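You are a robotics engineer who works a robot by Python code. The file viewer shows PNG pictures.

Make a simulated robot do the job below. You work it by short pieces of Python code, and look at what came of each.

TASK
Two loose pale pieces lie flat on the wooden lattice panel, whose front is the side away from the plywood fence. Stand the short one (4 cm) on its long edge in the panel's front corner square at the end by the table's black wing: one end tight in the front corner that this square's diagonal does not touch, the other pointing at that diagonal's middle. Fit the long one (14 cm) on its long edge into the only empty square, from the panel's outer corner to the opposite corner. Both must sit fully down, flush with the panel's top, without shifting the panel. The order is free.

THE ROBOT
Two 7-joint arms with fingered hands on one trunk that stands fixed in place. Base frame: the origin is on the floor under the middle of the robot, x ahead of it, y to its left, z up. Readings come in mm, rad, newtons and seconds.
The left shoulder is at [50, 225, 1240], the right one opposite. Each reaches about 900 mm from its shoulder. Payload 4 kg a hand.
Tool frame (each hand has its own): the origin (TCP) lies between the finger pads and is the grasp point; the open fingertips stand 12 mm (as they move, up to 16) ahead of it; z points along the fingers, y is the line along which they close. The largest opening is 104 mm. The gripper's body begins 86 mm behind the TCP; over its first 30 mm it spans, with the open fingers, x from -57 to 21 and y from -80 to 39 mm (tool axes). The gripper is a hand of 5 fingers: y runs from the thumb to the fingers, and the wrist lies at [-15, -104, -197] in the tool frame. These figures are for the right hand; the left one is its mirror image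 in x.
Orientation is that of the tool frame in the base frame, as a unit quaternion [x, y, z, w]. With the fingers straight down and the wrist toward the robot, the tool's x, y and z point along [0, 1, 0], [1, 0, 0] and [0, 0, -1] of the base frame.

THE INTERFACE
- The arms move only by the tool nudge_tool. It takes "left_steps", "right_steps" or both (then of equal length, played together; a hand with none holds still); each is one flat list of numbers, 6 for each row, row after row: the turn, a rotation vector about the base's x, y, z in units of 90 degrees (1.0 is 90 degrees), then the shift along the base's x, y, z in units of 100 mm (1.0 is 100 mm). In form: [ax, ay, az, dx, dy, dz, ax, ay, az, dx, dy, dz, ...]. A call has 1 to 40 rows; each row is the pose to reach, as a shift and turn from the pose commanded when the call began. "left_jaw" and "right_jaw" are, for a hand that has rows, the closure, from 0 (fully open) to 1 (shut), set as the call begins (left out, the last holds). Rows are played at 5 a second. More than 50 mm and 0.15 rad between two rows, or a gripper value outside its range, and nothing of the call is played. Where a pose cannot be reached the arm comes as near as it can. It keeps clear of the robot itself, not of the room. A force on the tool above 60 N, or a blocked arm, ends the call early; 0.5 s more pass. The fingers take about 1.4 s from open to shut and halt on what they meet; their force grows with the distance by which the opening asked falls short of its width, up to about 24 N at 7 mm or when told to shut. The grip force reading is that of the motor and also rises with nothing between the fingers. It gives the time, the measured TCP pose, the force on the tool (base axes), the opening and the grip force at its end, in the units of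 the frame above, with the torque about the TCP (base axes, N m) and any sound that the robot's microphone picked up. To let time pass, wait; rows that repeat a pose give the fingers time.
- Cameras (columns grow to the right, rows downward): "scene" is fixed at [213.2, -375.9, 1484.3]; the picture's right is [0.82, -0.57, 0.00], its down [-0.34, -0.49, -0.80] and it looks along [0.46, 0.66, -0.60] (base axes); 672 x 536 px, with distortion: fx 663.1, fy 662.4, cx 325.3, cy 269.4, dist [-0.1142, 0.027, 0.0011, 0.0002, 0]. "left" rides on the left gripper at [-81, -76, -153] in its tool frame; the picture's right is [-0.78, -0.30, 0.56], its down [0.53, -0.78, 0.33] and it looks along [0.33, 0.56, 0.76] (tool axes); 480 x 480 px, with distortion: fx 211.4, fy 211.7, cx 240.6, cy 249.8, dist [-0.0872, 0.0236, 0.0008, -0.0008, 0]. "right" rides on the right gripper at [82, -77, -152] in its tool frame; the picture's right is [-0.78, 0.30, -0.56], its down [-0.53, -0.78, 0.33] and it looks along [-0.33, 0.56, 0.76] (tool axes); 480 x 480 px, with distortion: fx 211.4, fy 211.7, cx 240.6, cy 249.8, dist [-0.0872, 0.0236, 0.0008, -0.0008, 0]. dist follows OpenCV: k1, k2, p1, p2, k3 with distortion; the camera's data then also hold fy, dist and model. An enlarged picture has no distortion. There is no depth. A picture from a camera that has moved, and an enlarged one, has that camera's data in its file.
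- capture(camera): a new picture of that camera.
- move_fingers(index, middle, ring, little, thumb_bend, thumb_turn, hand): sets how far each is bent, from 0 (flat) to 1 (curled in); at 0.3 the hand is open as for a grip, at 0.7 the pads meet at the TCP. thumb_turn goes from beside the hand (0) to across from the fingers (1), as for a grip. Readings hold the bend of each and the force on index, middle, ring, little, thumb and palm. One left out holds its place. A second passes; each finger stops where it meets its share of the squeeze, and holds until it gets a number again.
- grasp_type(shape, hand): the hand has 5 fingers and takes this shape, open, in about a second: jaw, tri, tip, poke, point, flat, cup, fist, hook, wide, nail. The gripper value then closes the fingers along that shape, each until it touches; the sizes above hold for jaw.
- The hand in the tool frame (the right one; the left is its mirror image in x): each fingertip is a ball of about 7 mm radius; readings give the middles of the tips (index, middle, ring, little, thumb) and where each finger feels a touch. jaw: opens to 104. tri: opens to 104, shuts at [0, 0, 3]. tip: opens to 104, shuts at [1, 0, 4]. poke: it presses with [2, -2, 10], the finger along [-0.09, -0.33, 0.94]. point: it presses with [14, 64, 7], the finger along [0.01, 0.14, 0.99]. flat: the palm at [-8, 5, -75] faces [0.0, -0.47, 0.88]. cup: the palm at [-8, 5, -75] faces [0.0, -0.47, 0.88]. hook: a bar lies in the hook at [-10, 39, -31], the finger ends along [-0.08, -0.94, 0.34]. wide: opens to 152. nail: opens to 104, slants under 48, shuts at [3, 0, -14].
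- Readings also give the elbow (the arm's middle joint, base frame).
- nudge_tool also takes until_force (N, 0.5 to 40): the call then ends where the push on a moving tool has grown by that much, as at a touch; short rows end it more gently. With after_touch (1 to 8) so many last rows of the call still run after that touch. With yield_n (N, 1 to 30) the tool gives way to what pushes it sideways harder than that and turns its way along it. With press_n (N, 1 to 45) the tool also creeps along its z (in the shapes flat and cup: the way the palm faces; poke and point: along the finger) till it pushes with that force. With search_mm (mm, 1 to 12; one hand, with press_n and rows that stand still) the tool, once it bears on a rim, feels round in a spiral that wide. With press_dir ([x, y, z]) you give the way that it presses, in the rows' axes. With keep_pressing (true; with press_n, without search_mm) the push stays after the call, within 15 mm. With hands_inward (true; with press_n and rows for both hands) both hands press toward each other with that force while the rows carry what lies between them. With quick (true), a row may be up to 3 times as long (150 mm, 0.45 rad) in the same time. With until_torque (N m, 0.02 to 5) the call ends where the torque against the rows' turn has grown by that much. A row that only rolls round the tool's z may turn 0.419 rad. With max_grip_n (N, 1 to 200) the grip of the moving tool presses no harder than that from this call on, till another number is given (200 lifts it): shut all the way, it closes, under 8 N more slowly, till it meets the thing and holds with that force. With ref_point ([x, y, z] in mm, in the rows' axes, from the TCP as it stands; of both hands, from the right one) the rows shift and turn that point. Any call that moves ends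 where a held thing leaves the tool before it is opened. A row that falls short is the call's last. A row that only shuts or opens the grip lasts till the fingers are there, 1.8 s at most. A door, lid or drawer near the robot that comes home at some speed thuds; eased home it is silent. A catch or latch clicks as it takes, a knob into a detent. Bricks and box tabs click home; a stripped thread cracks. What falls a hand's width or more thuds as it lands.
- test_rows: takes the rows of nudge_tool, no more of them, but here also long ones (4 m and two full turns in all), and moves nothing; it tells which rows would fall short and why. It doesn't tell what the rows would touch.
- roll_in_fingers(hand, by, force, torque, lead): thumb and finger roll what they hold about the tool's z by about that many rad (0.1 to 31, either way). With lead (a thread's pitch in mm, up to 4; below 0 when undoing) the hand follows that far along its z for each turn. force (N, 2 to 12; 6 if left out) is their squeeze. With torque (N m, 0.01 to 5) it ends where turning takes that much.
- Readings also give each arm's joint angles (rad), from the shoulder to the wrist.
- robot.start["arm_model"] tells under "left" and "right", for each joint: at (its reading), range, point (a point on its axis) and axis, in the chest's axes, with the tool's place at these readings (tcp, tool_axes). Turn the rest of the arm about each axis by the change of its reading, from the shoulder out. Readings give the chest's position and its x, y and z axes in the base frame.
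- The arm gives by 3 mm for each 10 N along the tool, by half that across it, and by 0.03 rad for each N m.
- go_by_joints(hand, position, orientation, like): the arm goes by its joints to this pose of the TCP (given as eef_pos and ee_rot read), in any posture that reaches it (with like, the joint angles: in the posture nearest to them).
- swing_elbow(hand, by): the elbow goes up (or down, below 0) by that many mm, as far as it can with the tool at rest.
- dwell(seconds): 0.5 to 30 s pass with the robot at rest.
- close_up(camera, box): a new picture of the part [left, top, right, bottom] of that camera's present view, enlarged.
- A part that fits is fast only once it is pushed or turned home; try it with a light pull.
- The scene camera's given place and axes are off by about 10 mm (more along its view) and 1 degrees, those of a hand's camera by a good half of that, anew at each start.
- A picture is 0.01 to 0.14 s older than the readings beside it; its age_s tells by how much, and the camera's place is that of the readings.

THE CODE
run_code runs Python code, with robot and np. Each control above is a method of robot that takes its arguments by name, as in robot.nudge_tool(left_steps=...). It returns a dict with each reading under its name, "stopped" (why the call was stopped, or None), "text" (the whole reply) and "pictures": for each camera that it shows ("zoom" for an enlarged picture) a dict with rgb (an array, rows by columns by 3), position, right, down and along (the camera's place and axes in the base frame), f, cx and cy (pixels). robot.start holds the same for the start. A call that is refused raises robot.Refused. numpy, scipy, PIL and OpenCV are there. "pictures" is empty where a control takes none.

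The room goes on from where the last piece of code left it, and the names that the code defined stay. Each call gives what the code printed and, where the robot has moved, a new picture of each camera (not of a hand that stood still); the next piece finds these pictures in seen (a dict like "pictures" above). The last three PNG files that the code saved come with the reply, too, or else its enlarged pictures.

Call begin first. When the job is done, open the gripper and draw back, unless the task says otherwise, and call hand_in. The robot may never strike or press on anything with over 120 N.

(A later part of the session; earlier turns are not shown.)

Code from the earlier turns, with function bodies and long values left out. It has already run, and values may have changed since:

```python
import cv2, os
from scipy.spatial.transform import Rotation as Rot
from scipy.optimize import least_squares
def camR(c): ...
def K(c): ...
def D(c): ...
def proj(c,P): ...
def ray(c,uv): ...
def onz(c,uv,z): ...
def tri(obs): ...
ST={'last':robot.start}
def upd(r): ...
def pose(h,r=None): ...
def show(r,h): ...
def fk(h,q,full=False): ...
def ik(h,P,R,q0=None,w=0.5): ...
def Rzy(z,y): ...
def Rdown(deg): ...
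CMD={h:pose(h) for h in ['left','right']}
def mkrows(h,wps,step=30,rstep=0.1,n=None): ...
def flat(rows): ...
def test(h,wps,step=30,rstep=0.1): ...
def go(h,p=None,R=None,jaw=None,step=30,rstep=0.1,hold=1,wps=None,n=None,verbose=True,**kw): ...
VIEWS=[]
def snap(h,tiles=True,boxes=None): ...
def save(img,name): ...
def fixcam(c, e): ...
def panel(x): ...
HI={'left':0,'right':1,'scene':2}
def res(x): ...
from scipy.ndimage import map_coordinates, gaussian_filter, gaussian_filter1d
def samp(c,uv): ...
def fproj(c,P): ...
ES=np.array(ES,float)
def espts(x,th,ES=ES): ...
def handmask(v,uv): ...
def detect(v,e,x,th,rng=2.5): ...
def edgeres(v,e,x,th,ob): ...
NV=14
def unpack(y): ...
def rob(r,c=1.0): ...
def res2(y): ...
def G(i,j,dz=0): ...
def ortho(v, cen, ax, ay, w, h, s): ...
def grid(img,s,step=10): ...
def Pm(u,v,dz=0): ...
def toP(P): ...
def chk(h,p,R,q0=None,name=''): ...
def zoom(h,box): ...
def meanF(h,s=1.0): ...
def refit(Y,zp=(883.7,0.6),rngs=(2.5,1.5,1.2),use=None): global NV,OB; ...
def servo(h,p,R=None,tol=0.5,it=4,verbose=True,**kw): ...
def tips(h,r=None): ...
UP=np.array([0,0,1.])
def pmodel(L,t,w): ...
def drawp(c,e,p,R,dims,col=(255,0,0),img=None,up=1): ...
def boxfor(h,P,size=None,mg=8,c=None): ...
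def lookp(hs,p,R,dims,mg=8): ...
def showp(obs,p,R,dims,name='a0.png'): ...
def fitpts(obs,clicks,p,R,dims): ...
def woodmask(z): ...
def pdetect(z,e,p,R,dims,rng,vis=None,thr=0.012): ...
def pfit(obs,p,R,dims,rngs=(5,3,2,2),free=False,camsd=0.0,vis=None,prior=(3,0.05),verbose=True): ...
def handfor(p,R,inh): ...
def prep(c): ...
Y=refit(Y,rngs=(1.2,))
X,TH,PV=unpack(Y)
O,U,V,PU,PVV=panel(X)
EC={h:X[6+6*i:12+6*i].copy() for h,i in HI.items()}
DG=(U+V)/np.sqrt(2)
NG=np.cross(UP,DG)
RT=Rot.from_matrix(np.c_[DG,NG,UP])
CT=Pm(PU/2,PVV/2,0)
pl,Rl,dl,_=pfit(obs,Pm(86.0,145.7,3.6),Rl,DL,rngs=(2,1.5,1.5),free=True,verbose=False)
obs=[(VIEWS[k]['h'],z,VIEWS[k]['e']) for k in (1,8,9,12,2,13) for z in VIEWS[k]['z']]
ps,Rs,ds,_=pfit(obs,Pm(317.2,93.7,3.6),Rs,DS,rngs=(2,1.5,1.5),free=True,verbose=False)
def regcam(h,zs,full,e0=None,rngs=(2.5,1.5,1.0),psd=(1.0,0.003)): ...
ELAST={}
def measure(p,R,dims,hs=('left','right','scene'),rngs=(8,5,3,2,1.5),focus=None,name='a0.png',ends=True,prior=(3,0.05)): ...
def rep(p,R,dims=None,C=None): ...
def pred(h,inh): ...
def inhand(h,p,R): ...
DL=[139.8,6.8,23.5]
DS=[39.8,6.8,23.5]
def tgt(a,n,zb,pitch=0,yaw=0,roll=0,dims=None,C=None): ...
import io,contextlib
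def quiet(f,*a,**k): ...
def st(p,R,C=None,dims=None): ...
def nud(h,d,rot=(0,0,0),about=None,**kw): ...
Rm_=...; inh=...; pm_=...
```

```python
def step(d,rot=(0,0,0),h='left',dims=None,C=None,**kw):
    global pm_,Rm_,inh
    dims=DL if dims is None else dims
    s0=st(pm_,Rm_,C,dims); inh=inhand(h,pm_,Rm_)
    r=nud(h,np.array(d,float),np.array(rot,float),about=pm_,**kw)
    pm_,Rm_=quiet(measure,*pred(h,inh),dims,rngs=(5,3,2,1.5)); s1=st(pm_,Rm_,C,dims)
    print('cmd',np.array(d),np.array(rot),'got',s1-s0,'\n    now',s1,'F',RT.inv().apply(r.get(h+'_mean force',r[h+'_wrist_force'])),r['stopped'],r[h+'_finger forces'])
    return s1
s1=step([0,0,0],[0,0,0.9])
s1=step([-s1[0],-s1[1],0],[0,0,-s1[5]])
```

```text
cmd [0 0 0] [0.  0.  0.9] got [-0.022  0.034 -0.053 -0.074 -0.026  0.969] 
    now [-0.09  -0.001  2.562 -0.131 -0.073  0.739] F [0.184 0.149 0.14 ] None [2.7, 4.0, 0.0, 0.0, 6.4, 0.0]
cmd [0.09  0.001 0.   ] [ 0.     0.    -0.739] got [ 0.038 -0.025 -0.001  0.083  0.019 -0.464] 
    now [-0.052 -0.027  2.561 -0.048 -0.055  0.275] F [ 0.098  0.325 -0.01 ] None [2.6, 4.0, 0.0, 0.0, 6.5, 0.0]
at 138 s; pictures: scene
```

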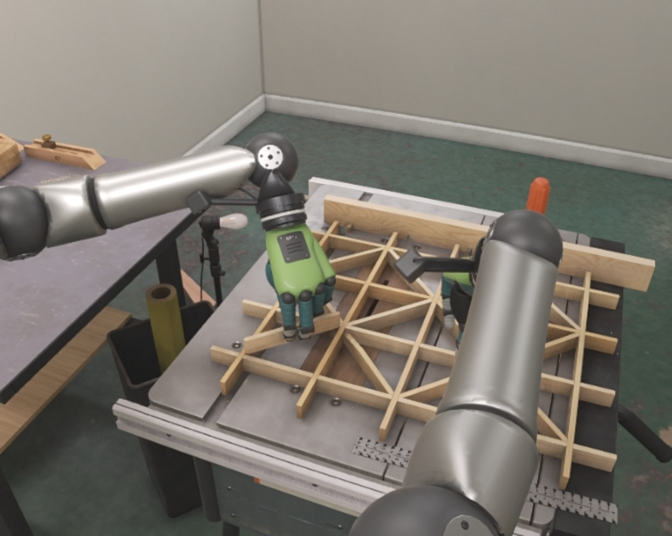

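```python
s1=step([0.04,0.02,-1.5],[0,0,-s1[5]])
rep(pm_,Rm_)
```

```text
cmd [ 0.04  0.02 -1.5 ] [ 0.     0.    -0.275] got [ 0.522 -0.203 -1.818 -0.073  0.034 -0.514] 
    now [ 0.47  -0.23   0.743 -0.121 -0.021 -0.239] F [-0.01  0.1   0.24] None [2.6, 4.1, 0.1, 0.0, 6.5, 0.0]
 centre [ 0.47  -0.23  12.493]  roll,pitch,yaw deg [-0.121 -0.021 -0.239]
 end -1 bottom tip [-69.425   0.036   0.717] top tip [-69.434   0.086  24.217]
 end 1 bottom tip [70.374 -0.546  0.769] top tip [70.365 -0.496 24.269]
at 140 s; pictures: scene
```

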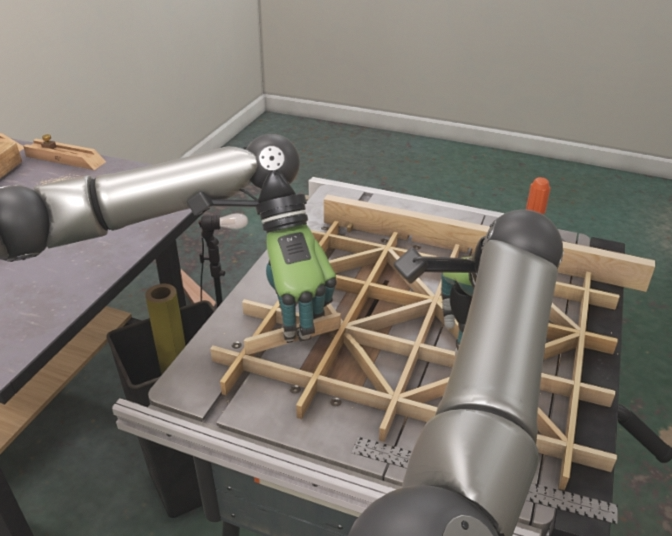

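```python
def ends(dims=None,C=None):
    dims=DL if dims is None else dims; C=CT if C is None else C; hd=(PU-TH)/np.sqrt(2)
    for s in(-1,1):
        b=RT.inv().apply(pm_+Rm_.apply([s*dims[0]/2,0,-dims[2]/2])-C); print('    end',s,b,'margin %.2f'%(hd-abs(b[0])-abs(b[1])))
s1=step([0.5,0.2,2.3],[0,-1.3,0.15]); ends()
```

```text
cmd [0.5 0.2 2.3] [ 0.   -1.3   0.15] got [ 0.529  0.052  1.962  0.09  -1.143  0.491] 
    now [ 0.999 -0.178  2.705 -0.031 -1.164  0.253] F [ 0.055  0.337 -0.08 ] None [2.7, 4.0, 0.0, 0.1, 6.5, 0.0]
    end -1 [-68.648  -0.492   1.287] margin 1.02
    end 1 [71.122  0.125  4.128] margin -1.09
at 141 s; pictures: scene
```

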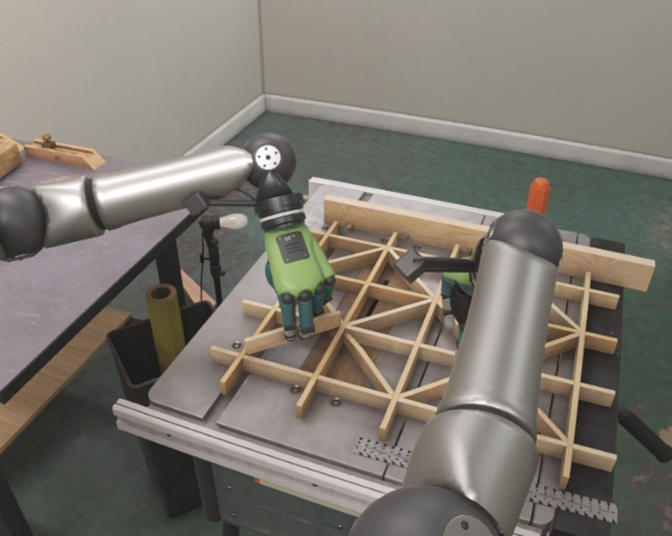

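```python
s1=step([0,0.1,-2.5],n=3); ends()
if s1[2]>0.7: s1=step([0,0,0.2-s1[2]],n=2); ends()
s1=step([-(s1[0]-0.3),-s1[1],0],n=2); ends()
save(np.hstack([cv2.resize(z['rgb'],None,fx=480/z['rgb'].shape[0],fy=480/z['rgb'].shape[0]) for h,z,e in [ST['obs'][i] for i in (0,2,-1)]]),'a1.png')
```

```text
cmd [ 0.   0.1 -2.5] [0 0 0] got [-0.04  -0.008 -2.018  0.02   0.015 -0.004] 
    now [ 0.958 -0.186  0.687 -0.011 -1.15   0.248] F [ 0.143 -0.206 -0.01 ] None [2.5, 4.0, 0.0, 0.0, 6.5, 0.0]
    end -1 [-68.691  -0.491  -0.713] margin 0.98
    end 1 [71.079  0.115  2.092] margin -1.04
cmd [-0.658  0.186  0.   ] [0 0 0] got [-0.922  0.452 -0.054  0.022 -0.007 -0.   ] 
    now [ 0.036  0.266  0.633  0.012 -1.157  0.248] F [-0.212  0.192 -0.11 ] None [2.6, 4.0, 0.0, 0.0, 6.6, 0.0]
    end -1 [-69.612  -0.033  -0.775] margin 0.51
    end 1 [70.159  0.572  2.047] margin -0.57
at 144 s; pictures: scene, a1.png
```

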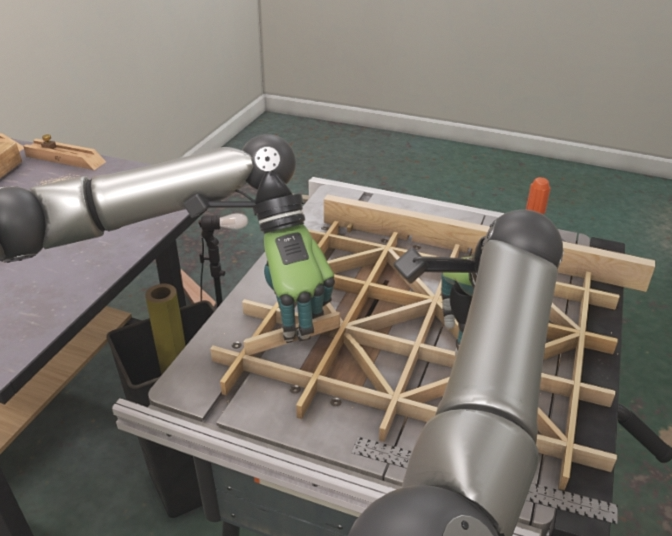

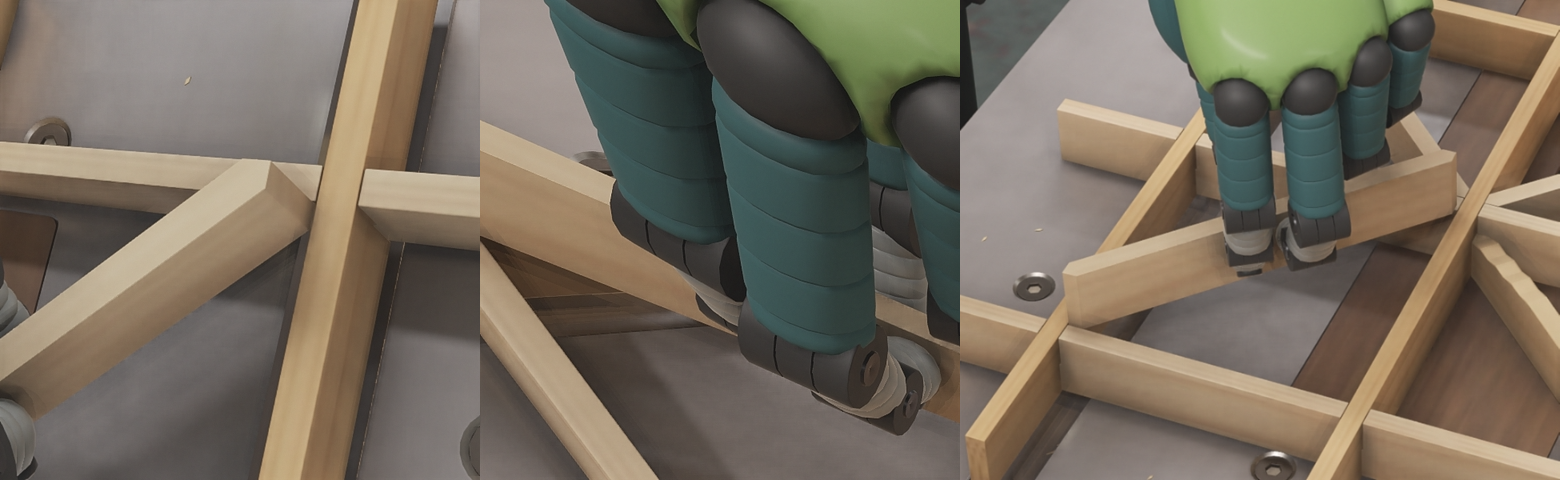

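```python
s1=step([-0.45,-0.27,-0.8],n=2); ends()
print({h:(ELAST[h]-EC[h])*[1,1,1,1e3,1e3,1e3] for h in ELAST})
```

```text
cmd [-0.45 -0.27 -0.8 ] [0 0 0] got [-0.175  0.004 -0.61   0.017  0.047 -0.026] 
    now [-0.138  0.27   0.023  0.028 -1.109  0.222] F [-0.267  0.11  -0.06 ] None [2.5, 4.0, 0.0, 0.1, 6.5, 0.0]
    end -1 [-69.797   0.005  -1.328] margin 0.36
    end 1 [69.975  0.547  1.379] margin -0.36
{'left': array([-0.068,  0.17 , -0.394, -2.345, -1.479,  1.333]), 'right': array([-0.497,  0.542,  1.533, -0.715, -1.565,  0.057]), 'scene': array([ 0.778, -0.014,  0.501, -0.217,  0.559, -0.165])}
at 146 s; pictures: scene
```

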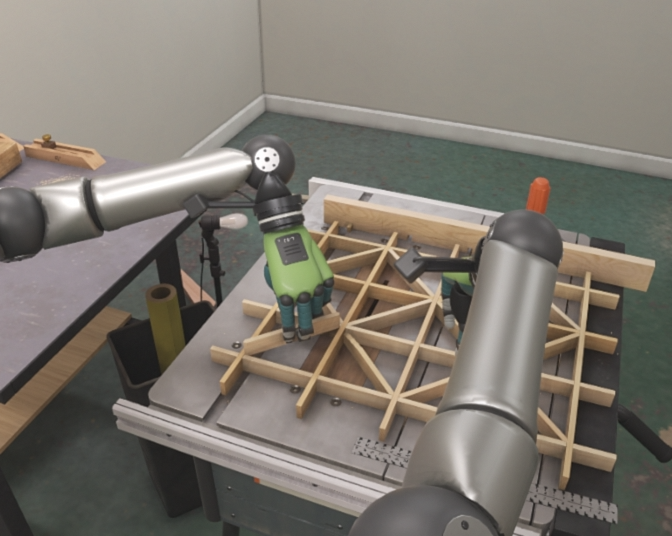

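```python
def panelshift(v=None):
    if v is None:
        full=robot.capture(camera='scene')['pictures']['scene']
        v={'h':'scene','full':full,'z':[zoom('scene',b) for b in ([190,200,400,420],[380,220,600,480])]}
    e=VIEWS[13]['e']; d=np.zeros(3)
    mk=lambda d:np.r_[X[:3]+U*d[0]+V*d[1],X[3]+d[2],X[4:]]
    for rng in (2.5,1.5,1.0):
        ob=detect(v,e,mk(d),TH,rng)
        d=least_squares(lambda d:rob(edgeres(v,e,mk(d),TH,ob)/(0.1*rng)),d,x_scale=[1,1,.003]).x
    print('panel shift u,v mm, yaw mrad',d*[1,1,1e3],len(ob)); return d
panelshift(VIEWS[13]); panelshift(); panelshift()
save(ST['obs'][3]['rgb'] if False else ST['obs'][3][1]['rgb'],'a1.png')
```

```text
panel shift u,v mm, yaw mrad [-0.005  0.003 -0.015] 234
panel shift u,v mm, yaw mrad [-0.162 -0.003 -0.42 ] 164
panel shift u,v mm, yaw mrad [-0.164  0.003 -0.432] 163
at 146 s; pictures: a1.png
```

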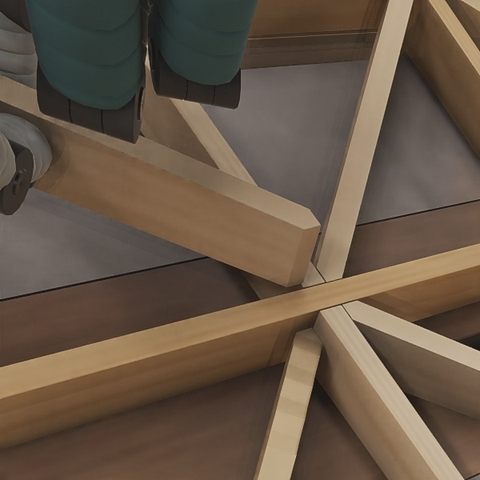

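```python
def peek(h,P,size=40,up=1.0):
    full=robot.capture(camera=h)['pictures'][h]; uv=proj(fixcam(full,ELAST.get(h,EC[h])),P)[0]; H,W=full['rgb'].shape[:2]; sw=size*W/H
    z=zoom(h,[uv[0]-sw/2,uv[1]-size/2,uv[0]+sw/2,uv[1]+size/2]); return cv2.resize(z['rgb'],None,fx=480/z['rgb'].shape[0],fy=480/z['rgb'].shape[0])
save(np.hstack([peek('left',CT-DG*68),peek('scene',CT-DG*68,30),peek('right',CT+DG*68,30)]),'a1.png')
r=upd(robot.dwell(seconds=4)); print(RT.inv().apply(r['left_mean force']))
```

```text
[ 0.033 -0.065 -0.01 ]
at 150 s; pictures: scene, a1.png
```

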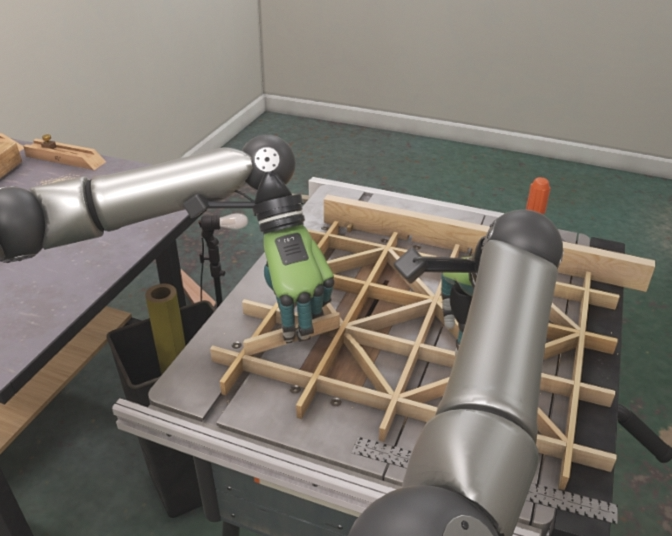

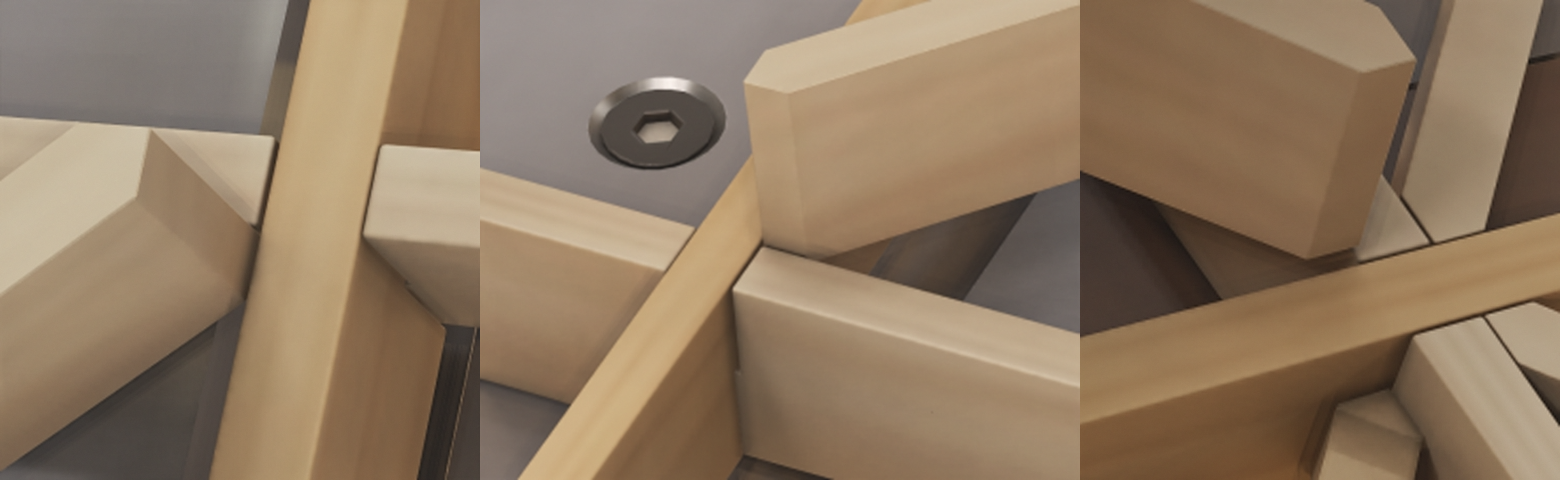

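```python
s1=step([-0.2,-0.25,0],n=2); ends()
```

```text
cmd [-0.2  -0.25  0.  ] [0 0 0] got [-0.006 -0.002 -0.017 -0.013  0.001  0.001] 
    now [-0.144  0.268  0.006  0.015 -1.108  0.223] F [ 0.288 -0.218 -0.33 ] None [2.5, 4.0, 0.0, 0.0, 6.5, 0.0]
    end -1 [-69.804  -0.     -1.343] margin 0.36
    end 1 [69.969  0.544  1.36 ] margin -0.35
at 151 s; pictures: scene
```

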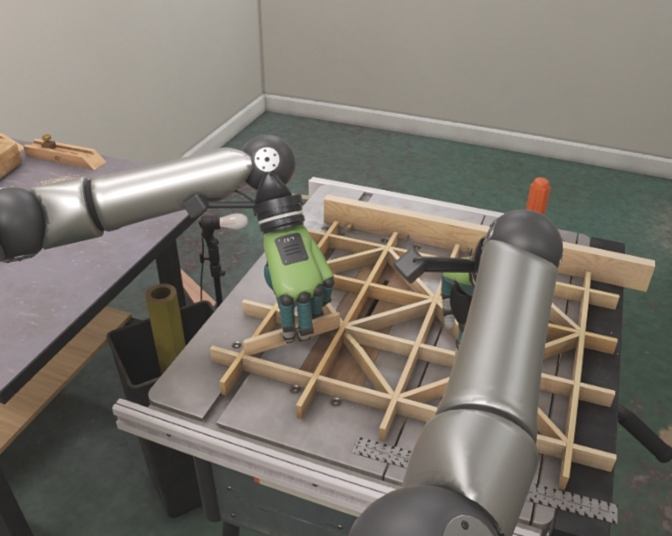

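```python
panelshift()
r=upd(robot.dwell(seconds=3)); print(RT.inv().apply(r['left_mean force']))
```

```text
panel shift u,v mm, yaw mrad [-0.165  0.001 -0.429] 164
[ 0.01   0.308 -0.17 ]
at 154 s; pictures: scene, 454_zoom.png, 455_zoom.png
```

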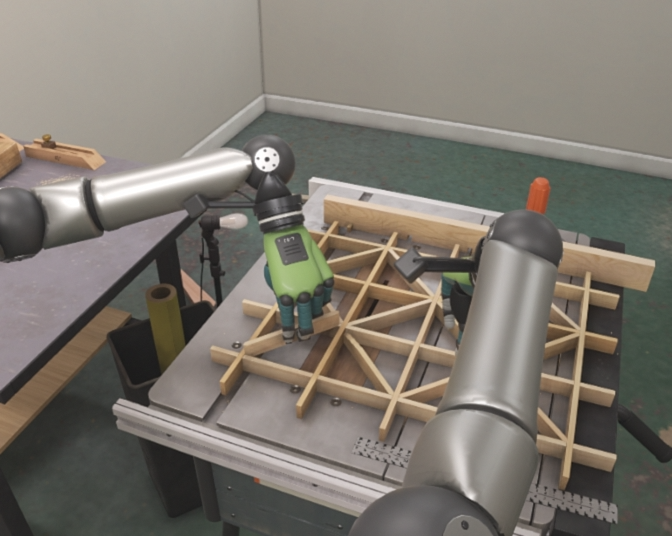

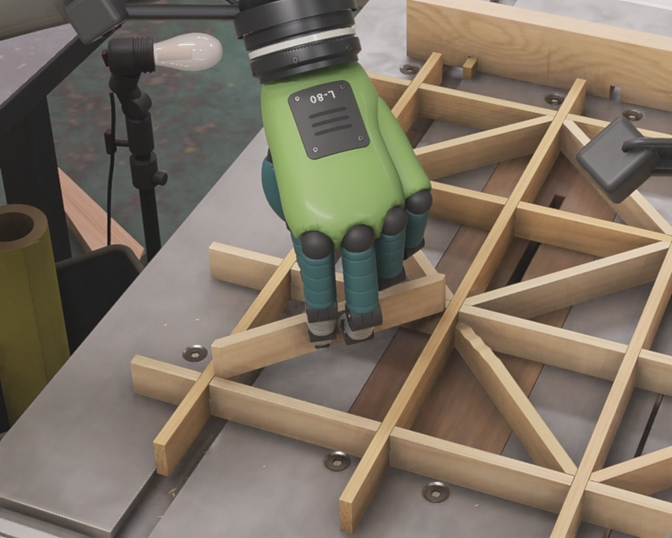

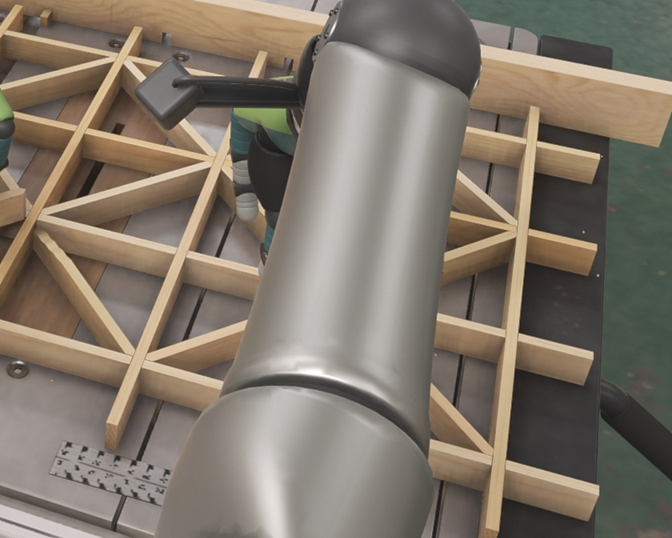

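```python
hd=(PU-TH)/np.sqrt(2)
def endb(s): return RT.inv().apply(pm_+Rm_.apply([s*DL[0]/2,0,-DL[2]/2])-CT)
for i in range(5):
    b=endb(1)
    if hd-b[0]-abs(b[1])>0.1: break
    d=np.array([np.clip(69.7-b[0],-0.1,0.1),np.clip(-b[1]*0.5,-0.15,0.15),0])
    s1=step(d,n=2); ends()
```

```text
cmd [-0.1  -0.15  0.  ] [0 0 0] got [-0.426 -0.09  -0.274  1.906 -0.287  0.19 ] 
    now [-0.57   0.178 -0.268  1.921 -1.395  0.413] F [-0.127 -0.025 -0.06 ] None [2.8, 3.6, 0.0, 0.0, 6.4, 0.0]
    end -1 [-70.163   0.097  -1.967] margin -0.10
    end 1 [69.592  1.049  1.452] margin -0.48
cmd [ 0.1  -0.15  0.  ] [0 0 0] got [0.094 0.013 0.023 0.004 0.043 0.009] 
    now [-0.477  0.191 -0.244  1.925 -1.352  0.423] F [ 0.016 -0.027  0.18 ] None [2.8, 3.6, 0.0, 0.0, 6.3, 0.0]
    end -1 [-70.08    0.099  -1.892] margin -0.02
    end 1 [69.678  1.075  1.423] margin -0.59
cmd [ 0.022 -0.15   0.   ] [0 0 0] got [-0.137 -0.869 -0.059  0.16  -0.02  -0.708] 
    now [-0.613 -0.678 -0.303  2.085 -1.372 -0.285] F [0.351 0.284 0.01 ] None [2.6, 3.8, 0.0, 0.0, 6.5, 0.0]
    end -1 [-70.21    0.127  -1.959] margin -0.18
    end 1 [69.548 -0.629  1.375] margin -0.02
cmd [0.1  0.15 0.  ] [0 0 0] got [ 0.031  0.018  0.044 -0.007  0.01   0.034] 
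    now [-0.582 -0.659 -0.259  2.079 -1.362 -0.251] F [0.412 0.082 0.1  ] None [2.6, 3.9, 0.0, 0.0, 6.5, 0.1]
    end -1 [-70.181   0.102  -1.903] margin -0.12
    end 1 [69.578 -0.57   1.408] margin 0.01
cmd [0.1  0.15 0.  ] [0 0 0] got [ 0.02  -0.009 -0.022  0.016 -0.01  -0.01 ] 
    now [-0.562 -0.668 -0.28   2.095 -1.372 -0.261] F [0.835 0.054 0.12 ] None [2.6, 3.8, 0.1, 0.0, 6.4, 0.0]
    end -1 [-70.159   0.109  -1.937] margin -0.11
    end 1 [69.6   -0.588  1.399] margin -0.03
at 162 s; pictures: scene
```

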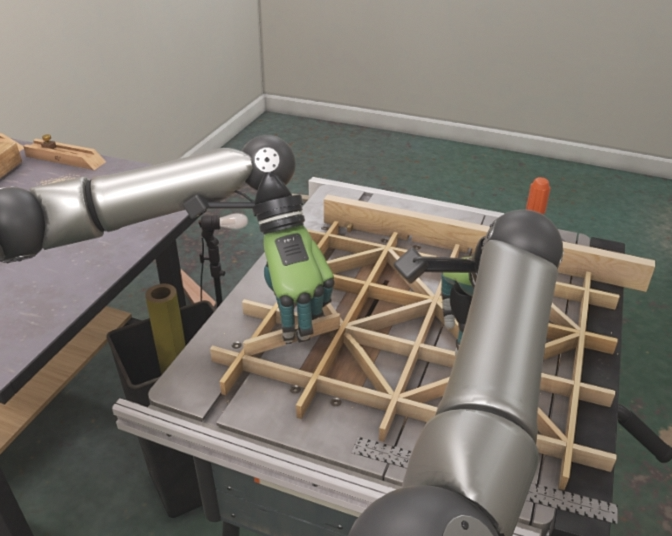

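```python
s1=step([0,0,-2.5],n=5); ends()
save(np.hstack([peek('left',CT-DG*68),peek('scene',CT+DG*68,30),peek('right',CT+DG*68,30)]),'a1.png')
```

```text
cmd [ 0.   0.  -2.5] [0 0 0] got [ 0.012 -0.412 -2.654 -2.261 -1.14  -0.605] 
    now [-0.55  -1.081 -2.935 -0.167 -2.512 -0.866] F [ 0.286 -0.106  0.02 ] None [2.1, 4.2, 0.0, 0.0, 6.4, 0.0]
    end -1 [-69.86   -0.068  -5.989] margin 0.23
    end 1 [69.79  -2.17   0.142] margin -1.80
at 164 s; pictures: scene, a1.png
```

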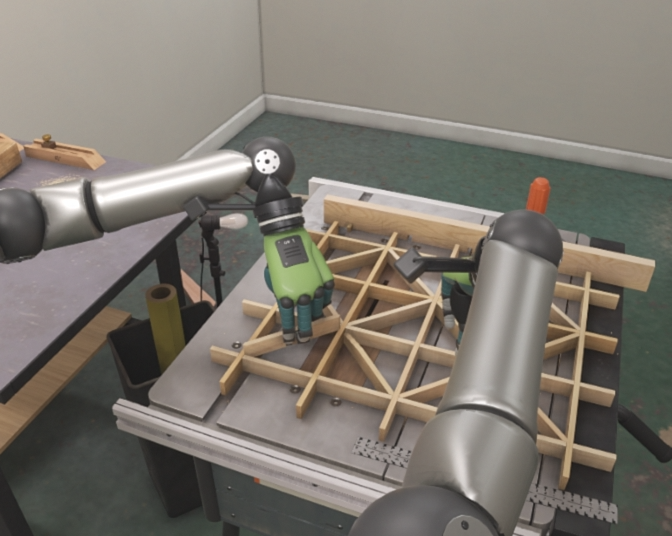

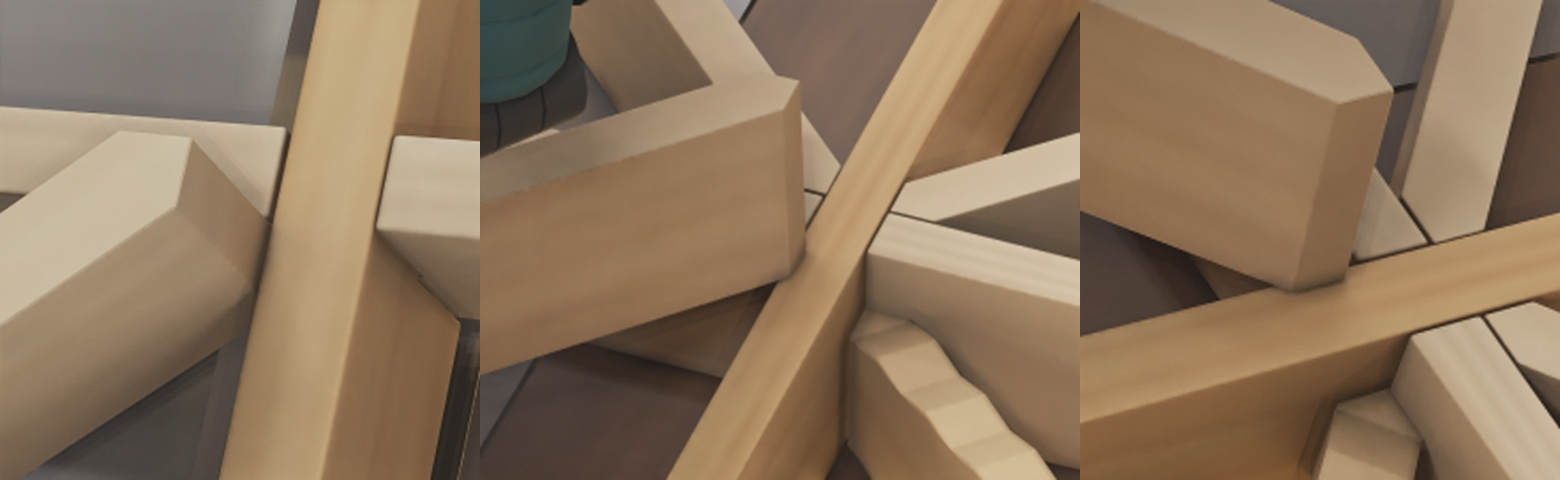

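```python
s1=step([0,0.3,0.3],[0,1.0,0],n=4); ends()
for i in range(6):
    b=endb(1)
    if b[2]<-0.4 or b[1]>0.3: break
    s1=step([0,0.25,0],n=4); ends()
panelshift()
save(np.hstack([peek('left',CT-DG*68),peek('scene',CT+DG*68,30),peek('right',CT+DG*68,30)]),'a1.png')
```

```text
cmd [0.  0.3 0.3] [0. 1. 0.] got [-0.041  0.929 -0.209 -0.118  1.104  0.686] 
    now [-0.591 -0.152 -3.144 -0.285 -1.408 -0.179] F [ 0.547  0.221 -0.15 ] None [2.6, 3.9, 0.1, 0.1, 6.4, 0.0]
    end -1 [-70.181   0.004  -4.859] margin -0.03
    end 1 [69.576 -0.426 -1.422] margin 0.16
panel shift u,v mm, yaw mrad [-0.224 -0.131 -0.494] 163
at 166 s; pictures: scene, a1.png
```

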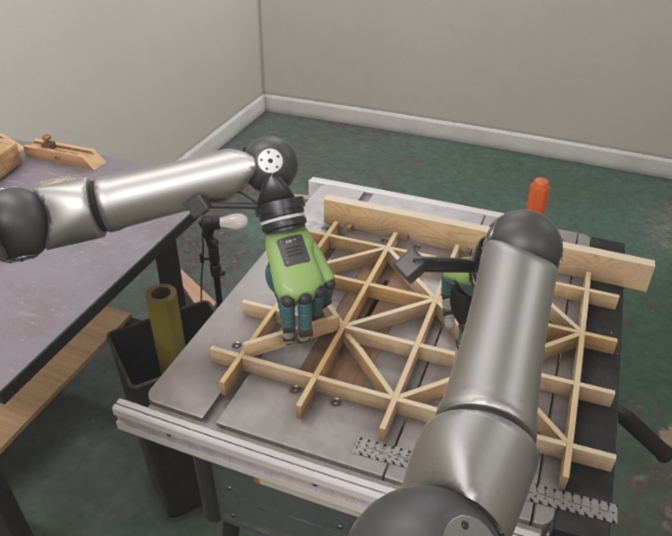

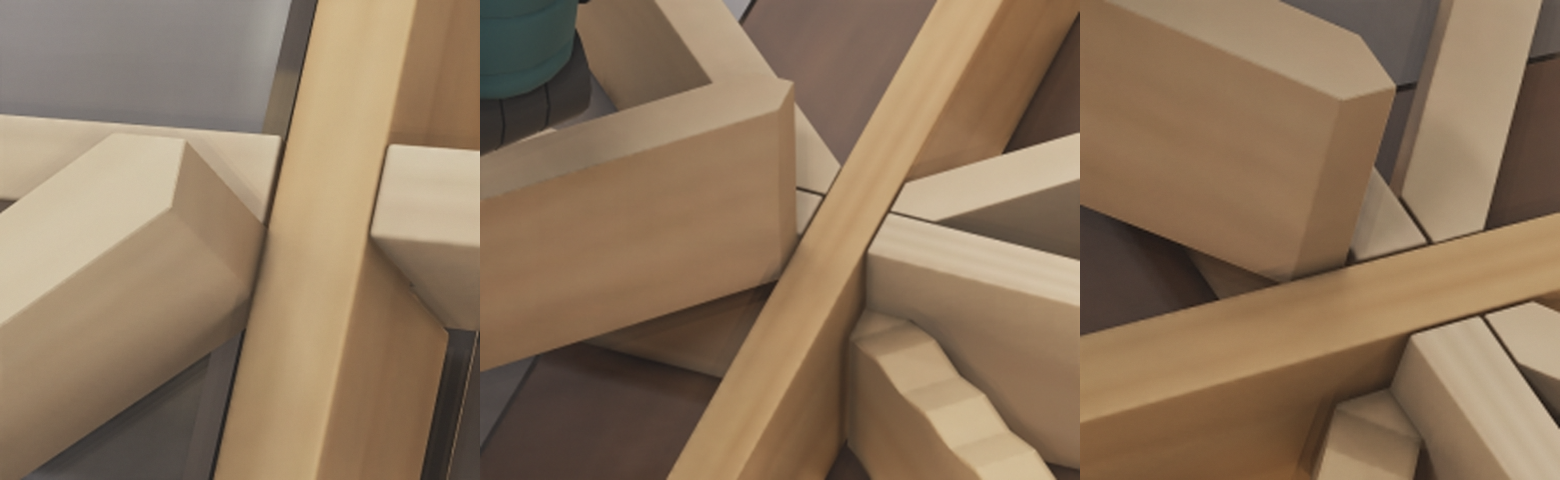

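```python
s1=step([0.3,0.1,-2.0],[0,1.3,0],n=4); ends()
for i in range(3):
    s1=step([0,0,-3.5],[0,-s1[4] if abs(s1[4])>0.4 else 0,0],n=5); ends()
    F=RT.inv().apply(ST['last']['left_mean force'])
    if np.abs(F[:2]).max()>1.2 or F[2]>3: break
panelshift()
save(np.hstack([peek('left',CT-DG*68),peek('scene',CT,110),peek('right',CT+DG*68,30)]),'a1.png')
```

```text
cmd [ 0.3  0.1 -2. ] [0.  1.3 0. ] got [ 1.038 -0.039 -1.529  0.079  1.652  0.447] 
    now [ 0.447 -0.192 -4.673 -0.205  0.243  0.268] F [-0.296  0.053 -0.22 ] None [2.8, 3.8, 0.0, 0.1, 6.4, 0.1]
    end -1 [-69.501  -0.56   -4.375] margin 0.10
    end 1 [70.296  0.093 -4.971] margin -0.23
cmd [ 0.   0.  -3.5] [0 0 0] got [-0.542  0.063 -3.046  1.887  0.556 -0.183] 
    now [-0.095 -0.129 -7.719  1.681  0.799  0.085] F [0.461 0.041 0.09 ] None [2.8, 3.4, 0.0, 0.0, 6.4, 0.0]
    end -1 [-70.152   0.098  -6.739] margin -0.09
    end 1 [69.634  0.334 -8.686] margin 0.19
cmd [ 0.   0.  -3.5] [ 0.    -0.799  0.   ] got [ 0.246  0.038 -3.72   1.574 -0.071  0.117] 
    now [  0.151  -0.091 -11.439   3.256   0.729   0.202] F [-0.016  0.129  0.03 ] None [3.0, 3.4, 0.1, 0.0, 6.5, 0.0]
    end -1 [-69.893   0.305 -10.538] margin -0.04
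    end 1 [ 69.894   0.848 -12.3  ] margin -0.58
cmd [ 0.   0.  -3.5] [ 0.    -0.729  0.   ] got [-0.099  0.143 -3.376 -0.349 -1.422 -0.383] 
    now [  0.052   0.052 -14.815   2.907  -0.693  -0.181] F [-0.479 -0.208  0.08 ] None [2.7, 3.7, 0.1, 0.0, 6.4, 0.0]
    end -1 [-69.699   0.89  -15.639] margin -0.43
    end 1 [ 70.09    0.406 -13.96 ] margin -0.34
panel shift u,v mm, yaw mrad [-0.678  0.056 -2.25 ] 168
at 174 s; pictures: scene, left, a1.png
```

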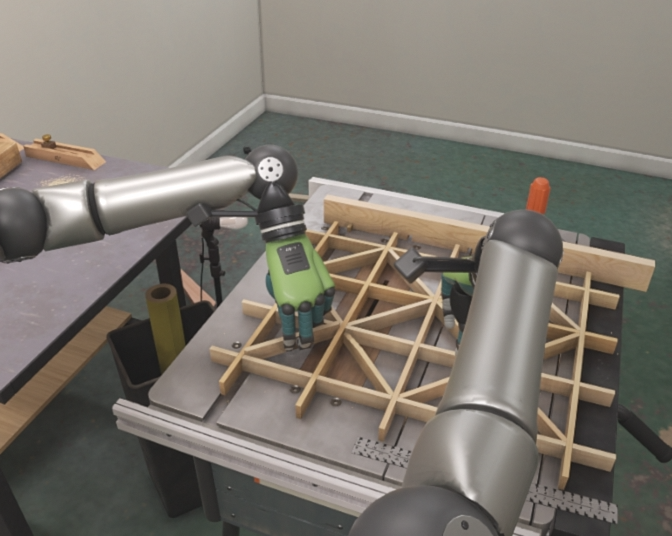

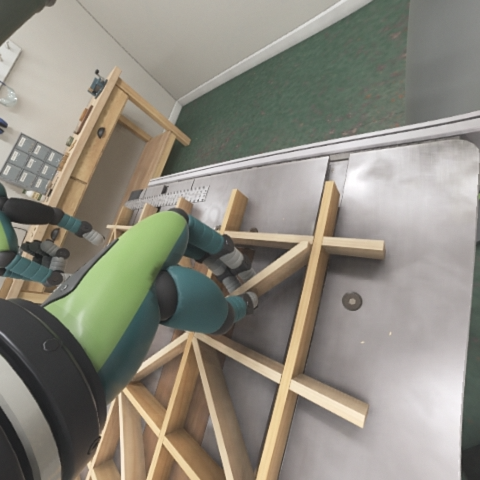

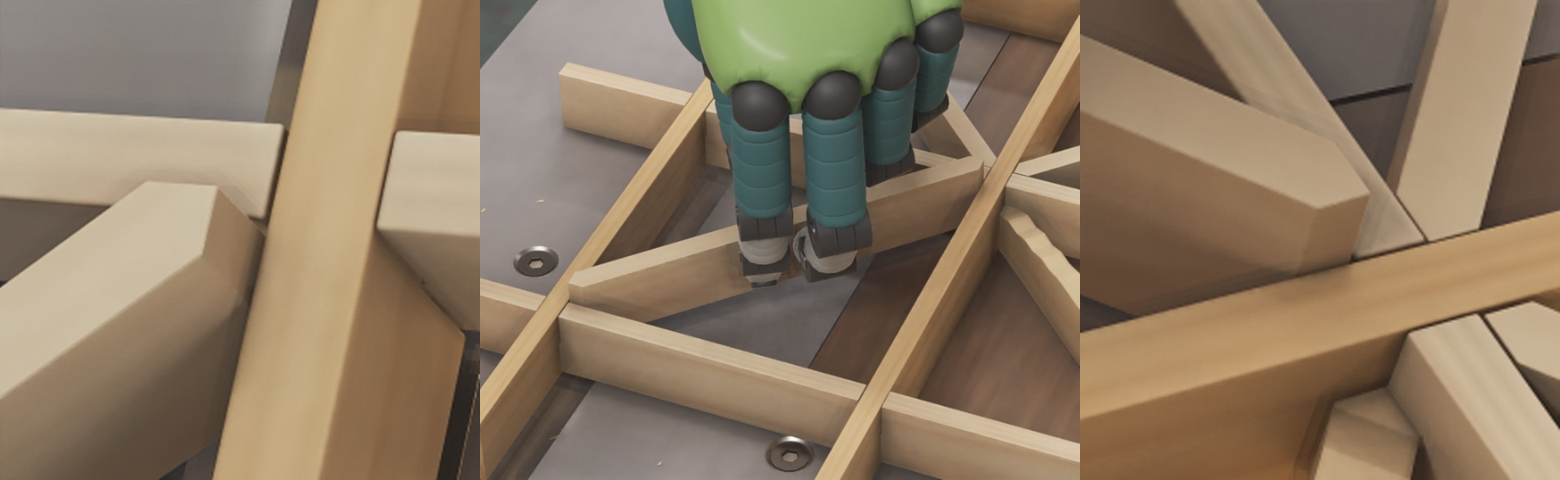

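```python
r=go('left',jaw=0.78,hold=6)
pm_,Rm_=measure(pm_-UP*7,RT,DL,rngs=(10,6,4,2,1.5),prior=(6,0.05)); print(st(pm_,Rm_)); ends()
panelshift()
save(np.hstack([peek('left',CT-DG*68),peek('scene',CT,110),peek('right',CT+DG*68,30)]),'a1.png')
```

```text
left t 176.7 stop: None pos [569.  197.8 888.1] err [ 0.84   0.925 -0.253] rerr [0.    0.001 0.002] F [0.0, 0.5, 0.0] open 20.4 gf 0.2 [0.0, 0.2, 0.0, 0.0, 0.0, 0.0]
   > left joints allow a turn about the tool's z of: [1.745, -3.316]
left reg n 37 med 0.048 de [-0.535  0.471  0.088  1.623 -0.352  4.511]
right reg n 114 med 0.053 de [-1.028  1.495  2.006 -3.639 -3.807 -1.101]
scene reg n 140 med 0.034 de [ 2.132  0.951  0.892 -1.242  1.633  0.454]
[  0.056   0.554 -23.512   0.346   0.045   0.244]
    end -1 [-69.852   0.327 -23.458] margin -0.02
    end 1 [ 69.946   0.923 -23.565] margin -0.71
panel shift u,v mm, yaw mrad [-0.679  0.049 -2.251] 167
at 177 s; pictures: scene, left, a1.png
```

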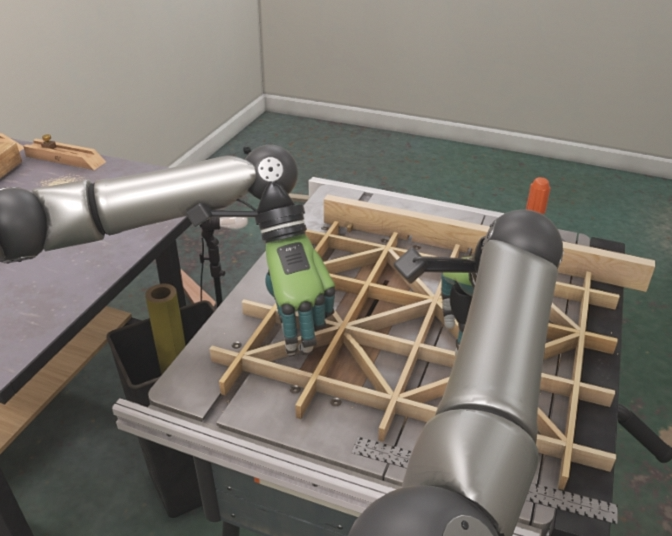

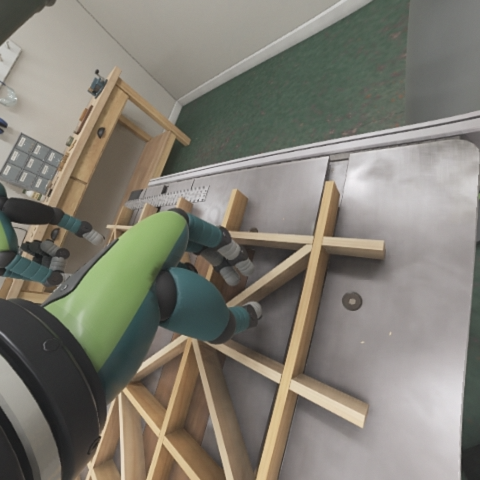

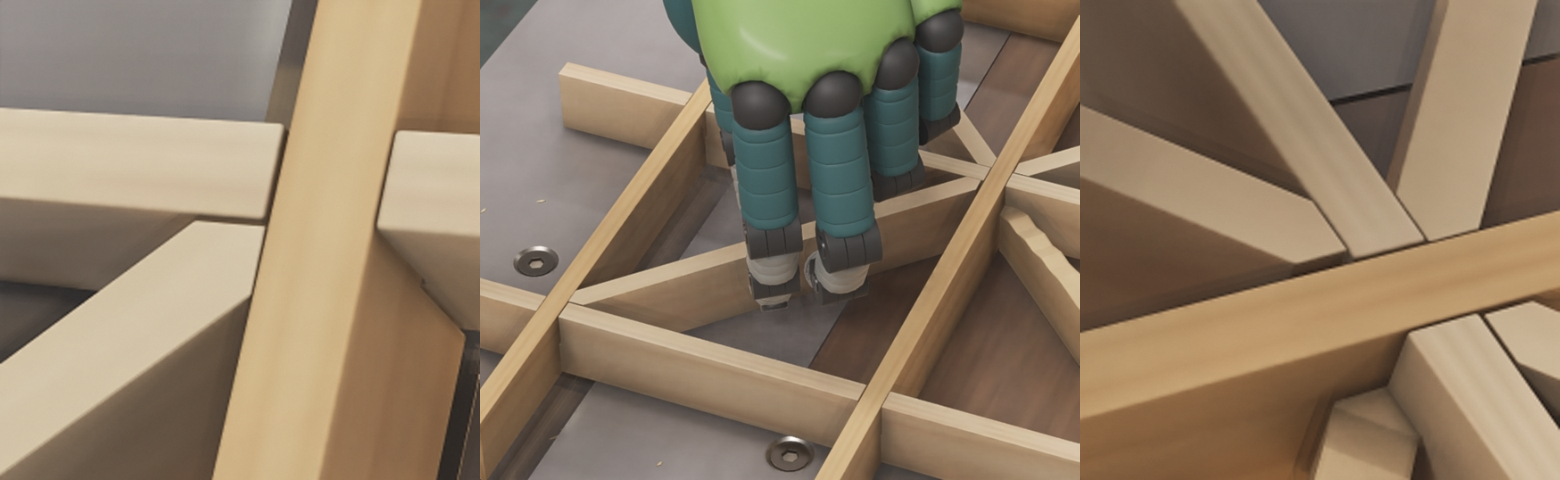

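```python
go('left',CMD['left'][0]+UP*25,step=5,hold=1)
go('left',CMD['left'][0]+UP*80,hold=1)
go('right',[700,-150,990],Rdown(75),hold=2)
dsh=panelshift()
X0=X.copy(); X=np.r_[X0[:3]+U*dsh[0]+V*dsh[1],X0[3]+dsh[2],X0[4:]]
def panelshift(v=None):
    if v is None:
        full=robot.capture(camera='scene')['pictures']['scene']
        v={'h':'scene','full':full,'z':[zoom('scene',b) for b in ([190,200,400,420],[380,220,600,480])]}
    e=VIEWS[13]['e']; d=np.zeros(3); _,U0,V0,_,_=panel(X0)
    mk=lambda d:np.r_[X0[:3]+U0*d[0]+V0*d[1],X0[3]+d[2],X0[4:]]
    for rng in (2.5,1.5,1.0):
        ob=detect(v,e,mk(d),TH,rng)
        d=least_squares(lambda d:rob(edgeres(v,e,mk(d),TH,ob)/(0.1*rng)),d,x_scale=[1,1,.003]).x
    print('panel shift since start u,v mm, yaw mrad',d*[1,1,1e3],len(ob)); return d
O,U,V,PU,PVV=panel(X); HV=np.degrees(np.arctan2(V[1],V[0]))
DG=(U+V)/np.sqrt(2); NG=np.cross(UP,DG); RT=Rot.from_matrix(np.c_[DG,NG,UP]); CT=Pm(PU/2,PVV/2,0)
Rflat=Rot.from_matrix(np.c_[U,-UP,V])
ps,Rs=measure(Pm(317.2,93.7,3.5),Rot.from_rotvec([0,0,-0.006])*Rflat,DS,hs=('right','scene'),rngs=(4,2,1.5),ends=False); print(toP(ps),(Rs*Rflat.inv()).as_rotvec())
Rk=Rot.from_rotvec(-V*np.radians(20))*Rot.from_rotvec(U*np.radians(6.5))*Rdown(HV-0.3)
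print(Rk.as_matrix().T@np.c_[U,V,UP])
chk('left',Pm(305,93.7,9),Rk,ST['last']['left_joint angles'])
```

```text
left t 178.0 stop: None pos [568.8 196.5 913.3] err [ 0.64  -0.375 -0.053] rerr [ 0.002 -0.001  0.004] F [0.3, 0.7, -0.1] open 20.4 gf 0.1 [0.1, 0.0, 0.0, 0.0, 0.0, 0.0]
   > left joints allow a turn about the tool's z of: [1.745, -2.793]
left t 179.3 stop: None pos [569.4 196.3 993.9] err [ 1.24  -0.575  0.547] rerr [0.002 0.001 0.002] F [0.3, 0.5, -0.3] open 20.4 gf 0.2 [0.0, 0.0, 0.0, 0.0, 0.0, 0.0]
   > left joints allow a turn about the tool's z of: [1.92, -4.014]
right t 181.2 stop: None pos [ 699.5 -149.9  990.5] err [-0.5  0.1  0.5] rerr [ 0.004 -0.003 -0.003] F [-0.4, 0.0, -0.3] open 41.5 gf 0.0 [0.0, 0.1, 0.0, 0.1, 0.1, 0.0]
   > right joints allow a turn about the tool's z of: [2.967, -0.349]
panel shift u,v mm, yaw mrad [-0.515 -0.075 -1.069] 223
right reg n 104 med 0.060 de [-1.517  1.274  0.652 -3.244 -1.657 -1.2  ]
scene reg n 121 med 0.027 de [ 1.45   0.918  0.104 -1.149  1.428 -1.031]
[317.265  94.137   3.229] [-0.004 -0.003 -0.015]
[[-0.94   0.005 -0.341]
 [-0.034  0.994  0.108]
 [ 0.34   0.113 -0.934]]
 left [ 0.883 -0.035 -0.767  1.01  -0.105 -1.21   1.457] err 0.0 0.000 margin 0.37 elbow [ 329.  199. 1029.] wrist [ 596.    5. 1060.]
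at 181 s; pictures: scene, right, left, a0.png
```

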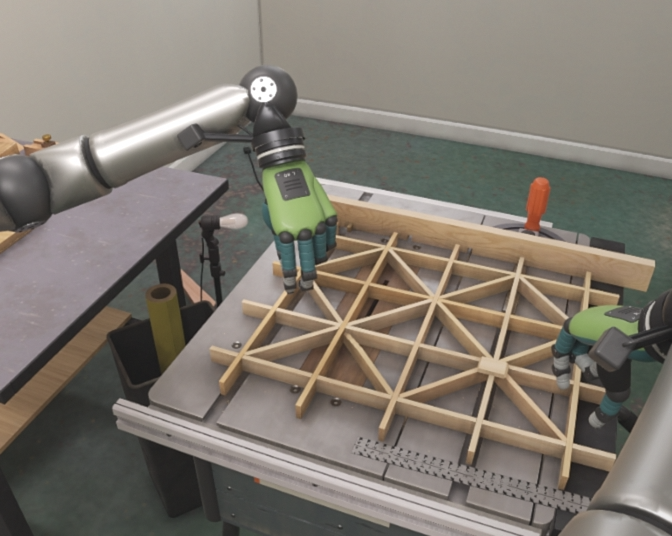

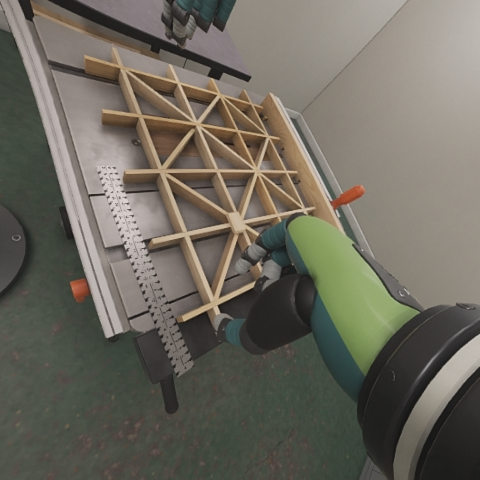

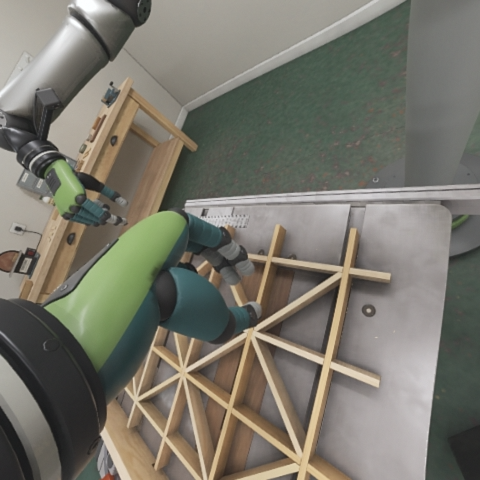

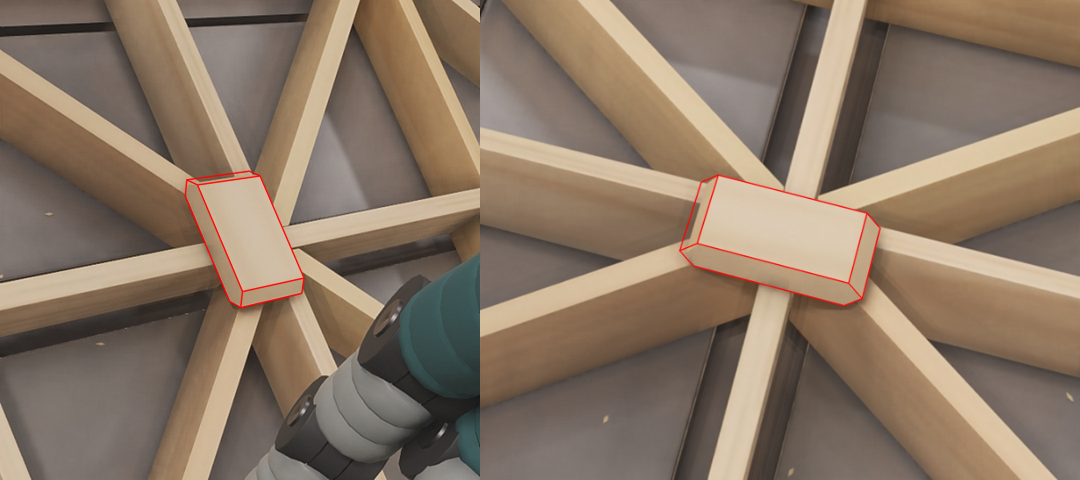

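```python
def scenev():
    full=robot.capture(camera='scene')['pictures']['scene']
    return {'h':'scene','full':full,'z':[zoom('scene',b) for b in ([190,200,400,420],[380,220,600,480])],'e':VIEWS[13]['e']}
def stripoffs(v):
    ob=detect(v,v['e'],X0,TH,2.0); k=ob[:,0].astype(int); P,T,N=espts(X0,TH,ES[k]); c=fixcam(v['full'],v['e'])
    d=np.c_[ob[:,1:3],np.ones(len(ob))]@camR(c); Q=c['position']+d*((X0[2]-c['position'][2])/d[:,2])[:,None]
    off=np.sum((Q-P)*N,1); out={}
    for dd,n,m in ((0,4,4),(1,5,3)):
        for l in range(n):
            out[(dd,l)]=[np.median(off[s]) if (s:=(ES[k,0]==dd)&(ES[k,1]==l)&(np.floor(ES[k,2])==c_)).sum()>2 else np.nan for c_ in range(m)]
    return out
vs=scenev(); a,b=stripoffs(VIEWS[13]),stripoffs(vs)
for k in a: print('rail along u, dv' if k[0]==0 else 'rail along v, du',k[1],np.array(b[k])-np.array(a[k]))
d=[np.clip(128+2*(vs['z'][i]['rgb'].astype(int)-VIEWS[13]['z'][i]['rgb'].astype(int)),0,255).astype(np.uint8) for i in (0,1)]
save(np.hstack(d),'a1.png')
```

```text
rail along u, dv 0 [-0.484 -0.348 -0.154 -0.021]
rail along u, dv 1 [-0.338 -0.112  0.018  0.164]
rail along u, dv 2 [-0.451 -0.303    nan    nan]
rail along u, dv 3 [-0.499 -0.036    nan    nan]
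rail along v, du 0 [-0.791 -0.507    nan]
rail along v, du 1 [-0.585 -0.243  0.059]
rail along v, du 2 [-0.592 -0.328  0.038]
rail along v, du 3 [-0.52  -0.181    nan]
rail along v, du 4 [nan nan nan]
at 181 s; pictures: a1.png
```

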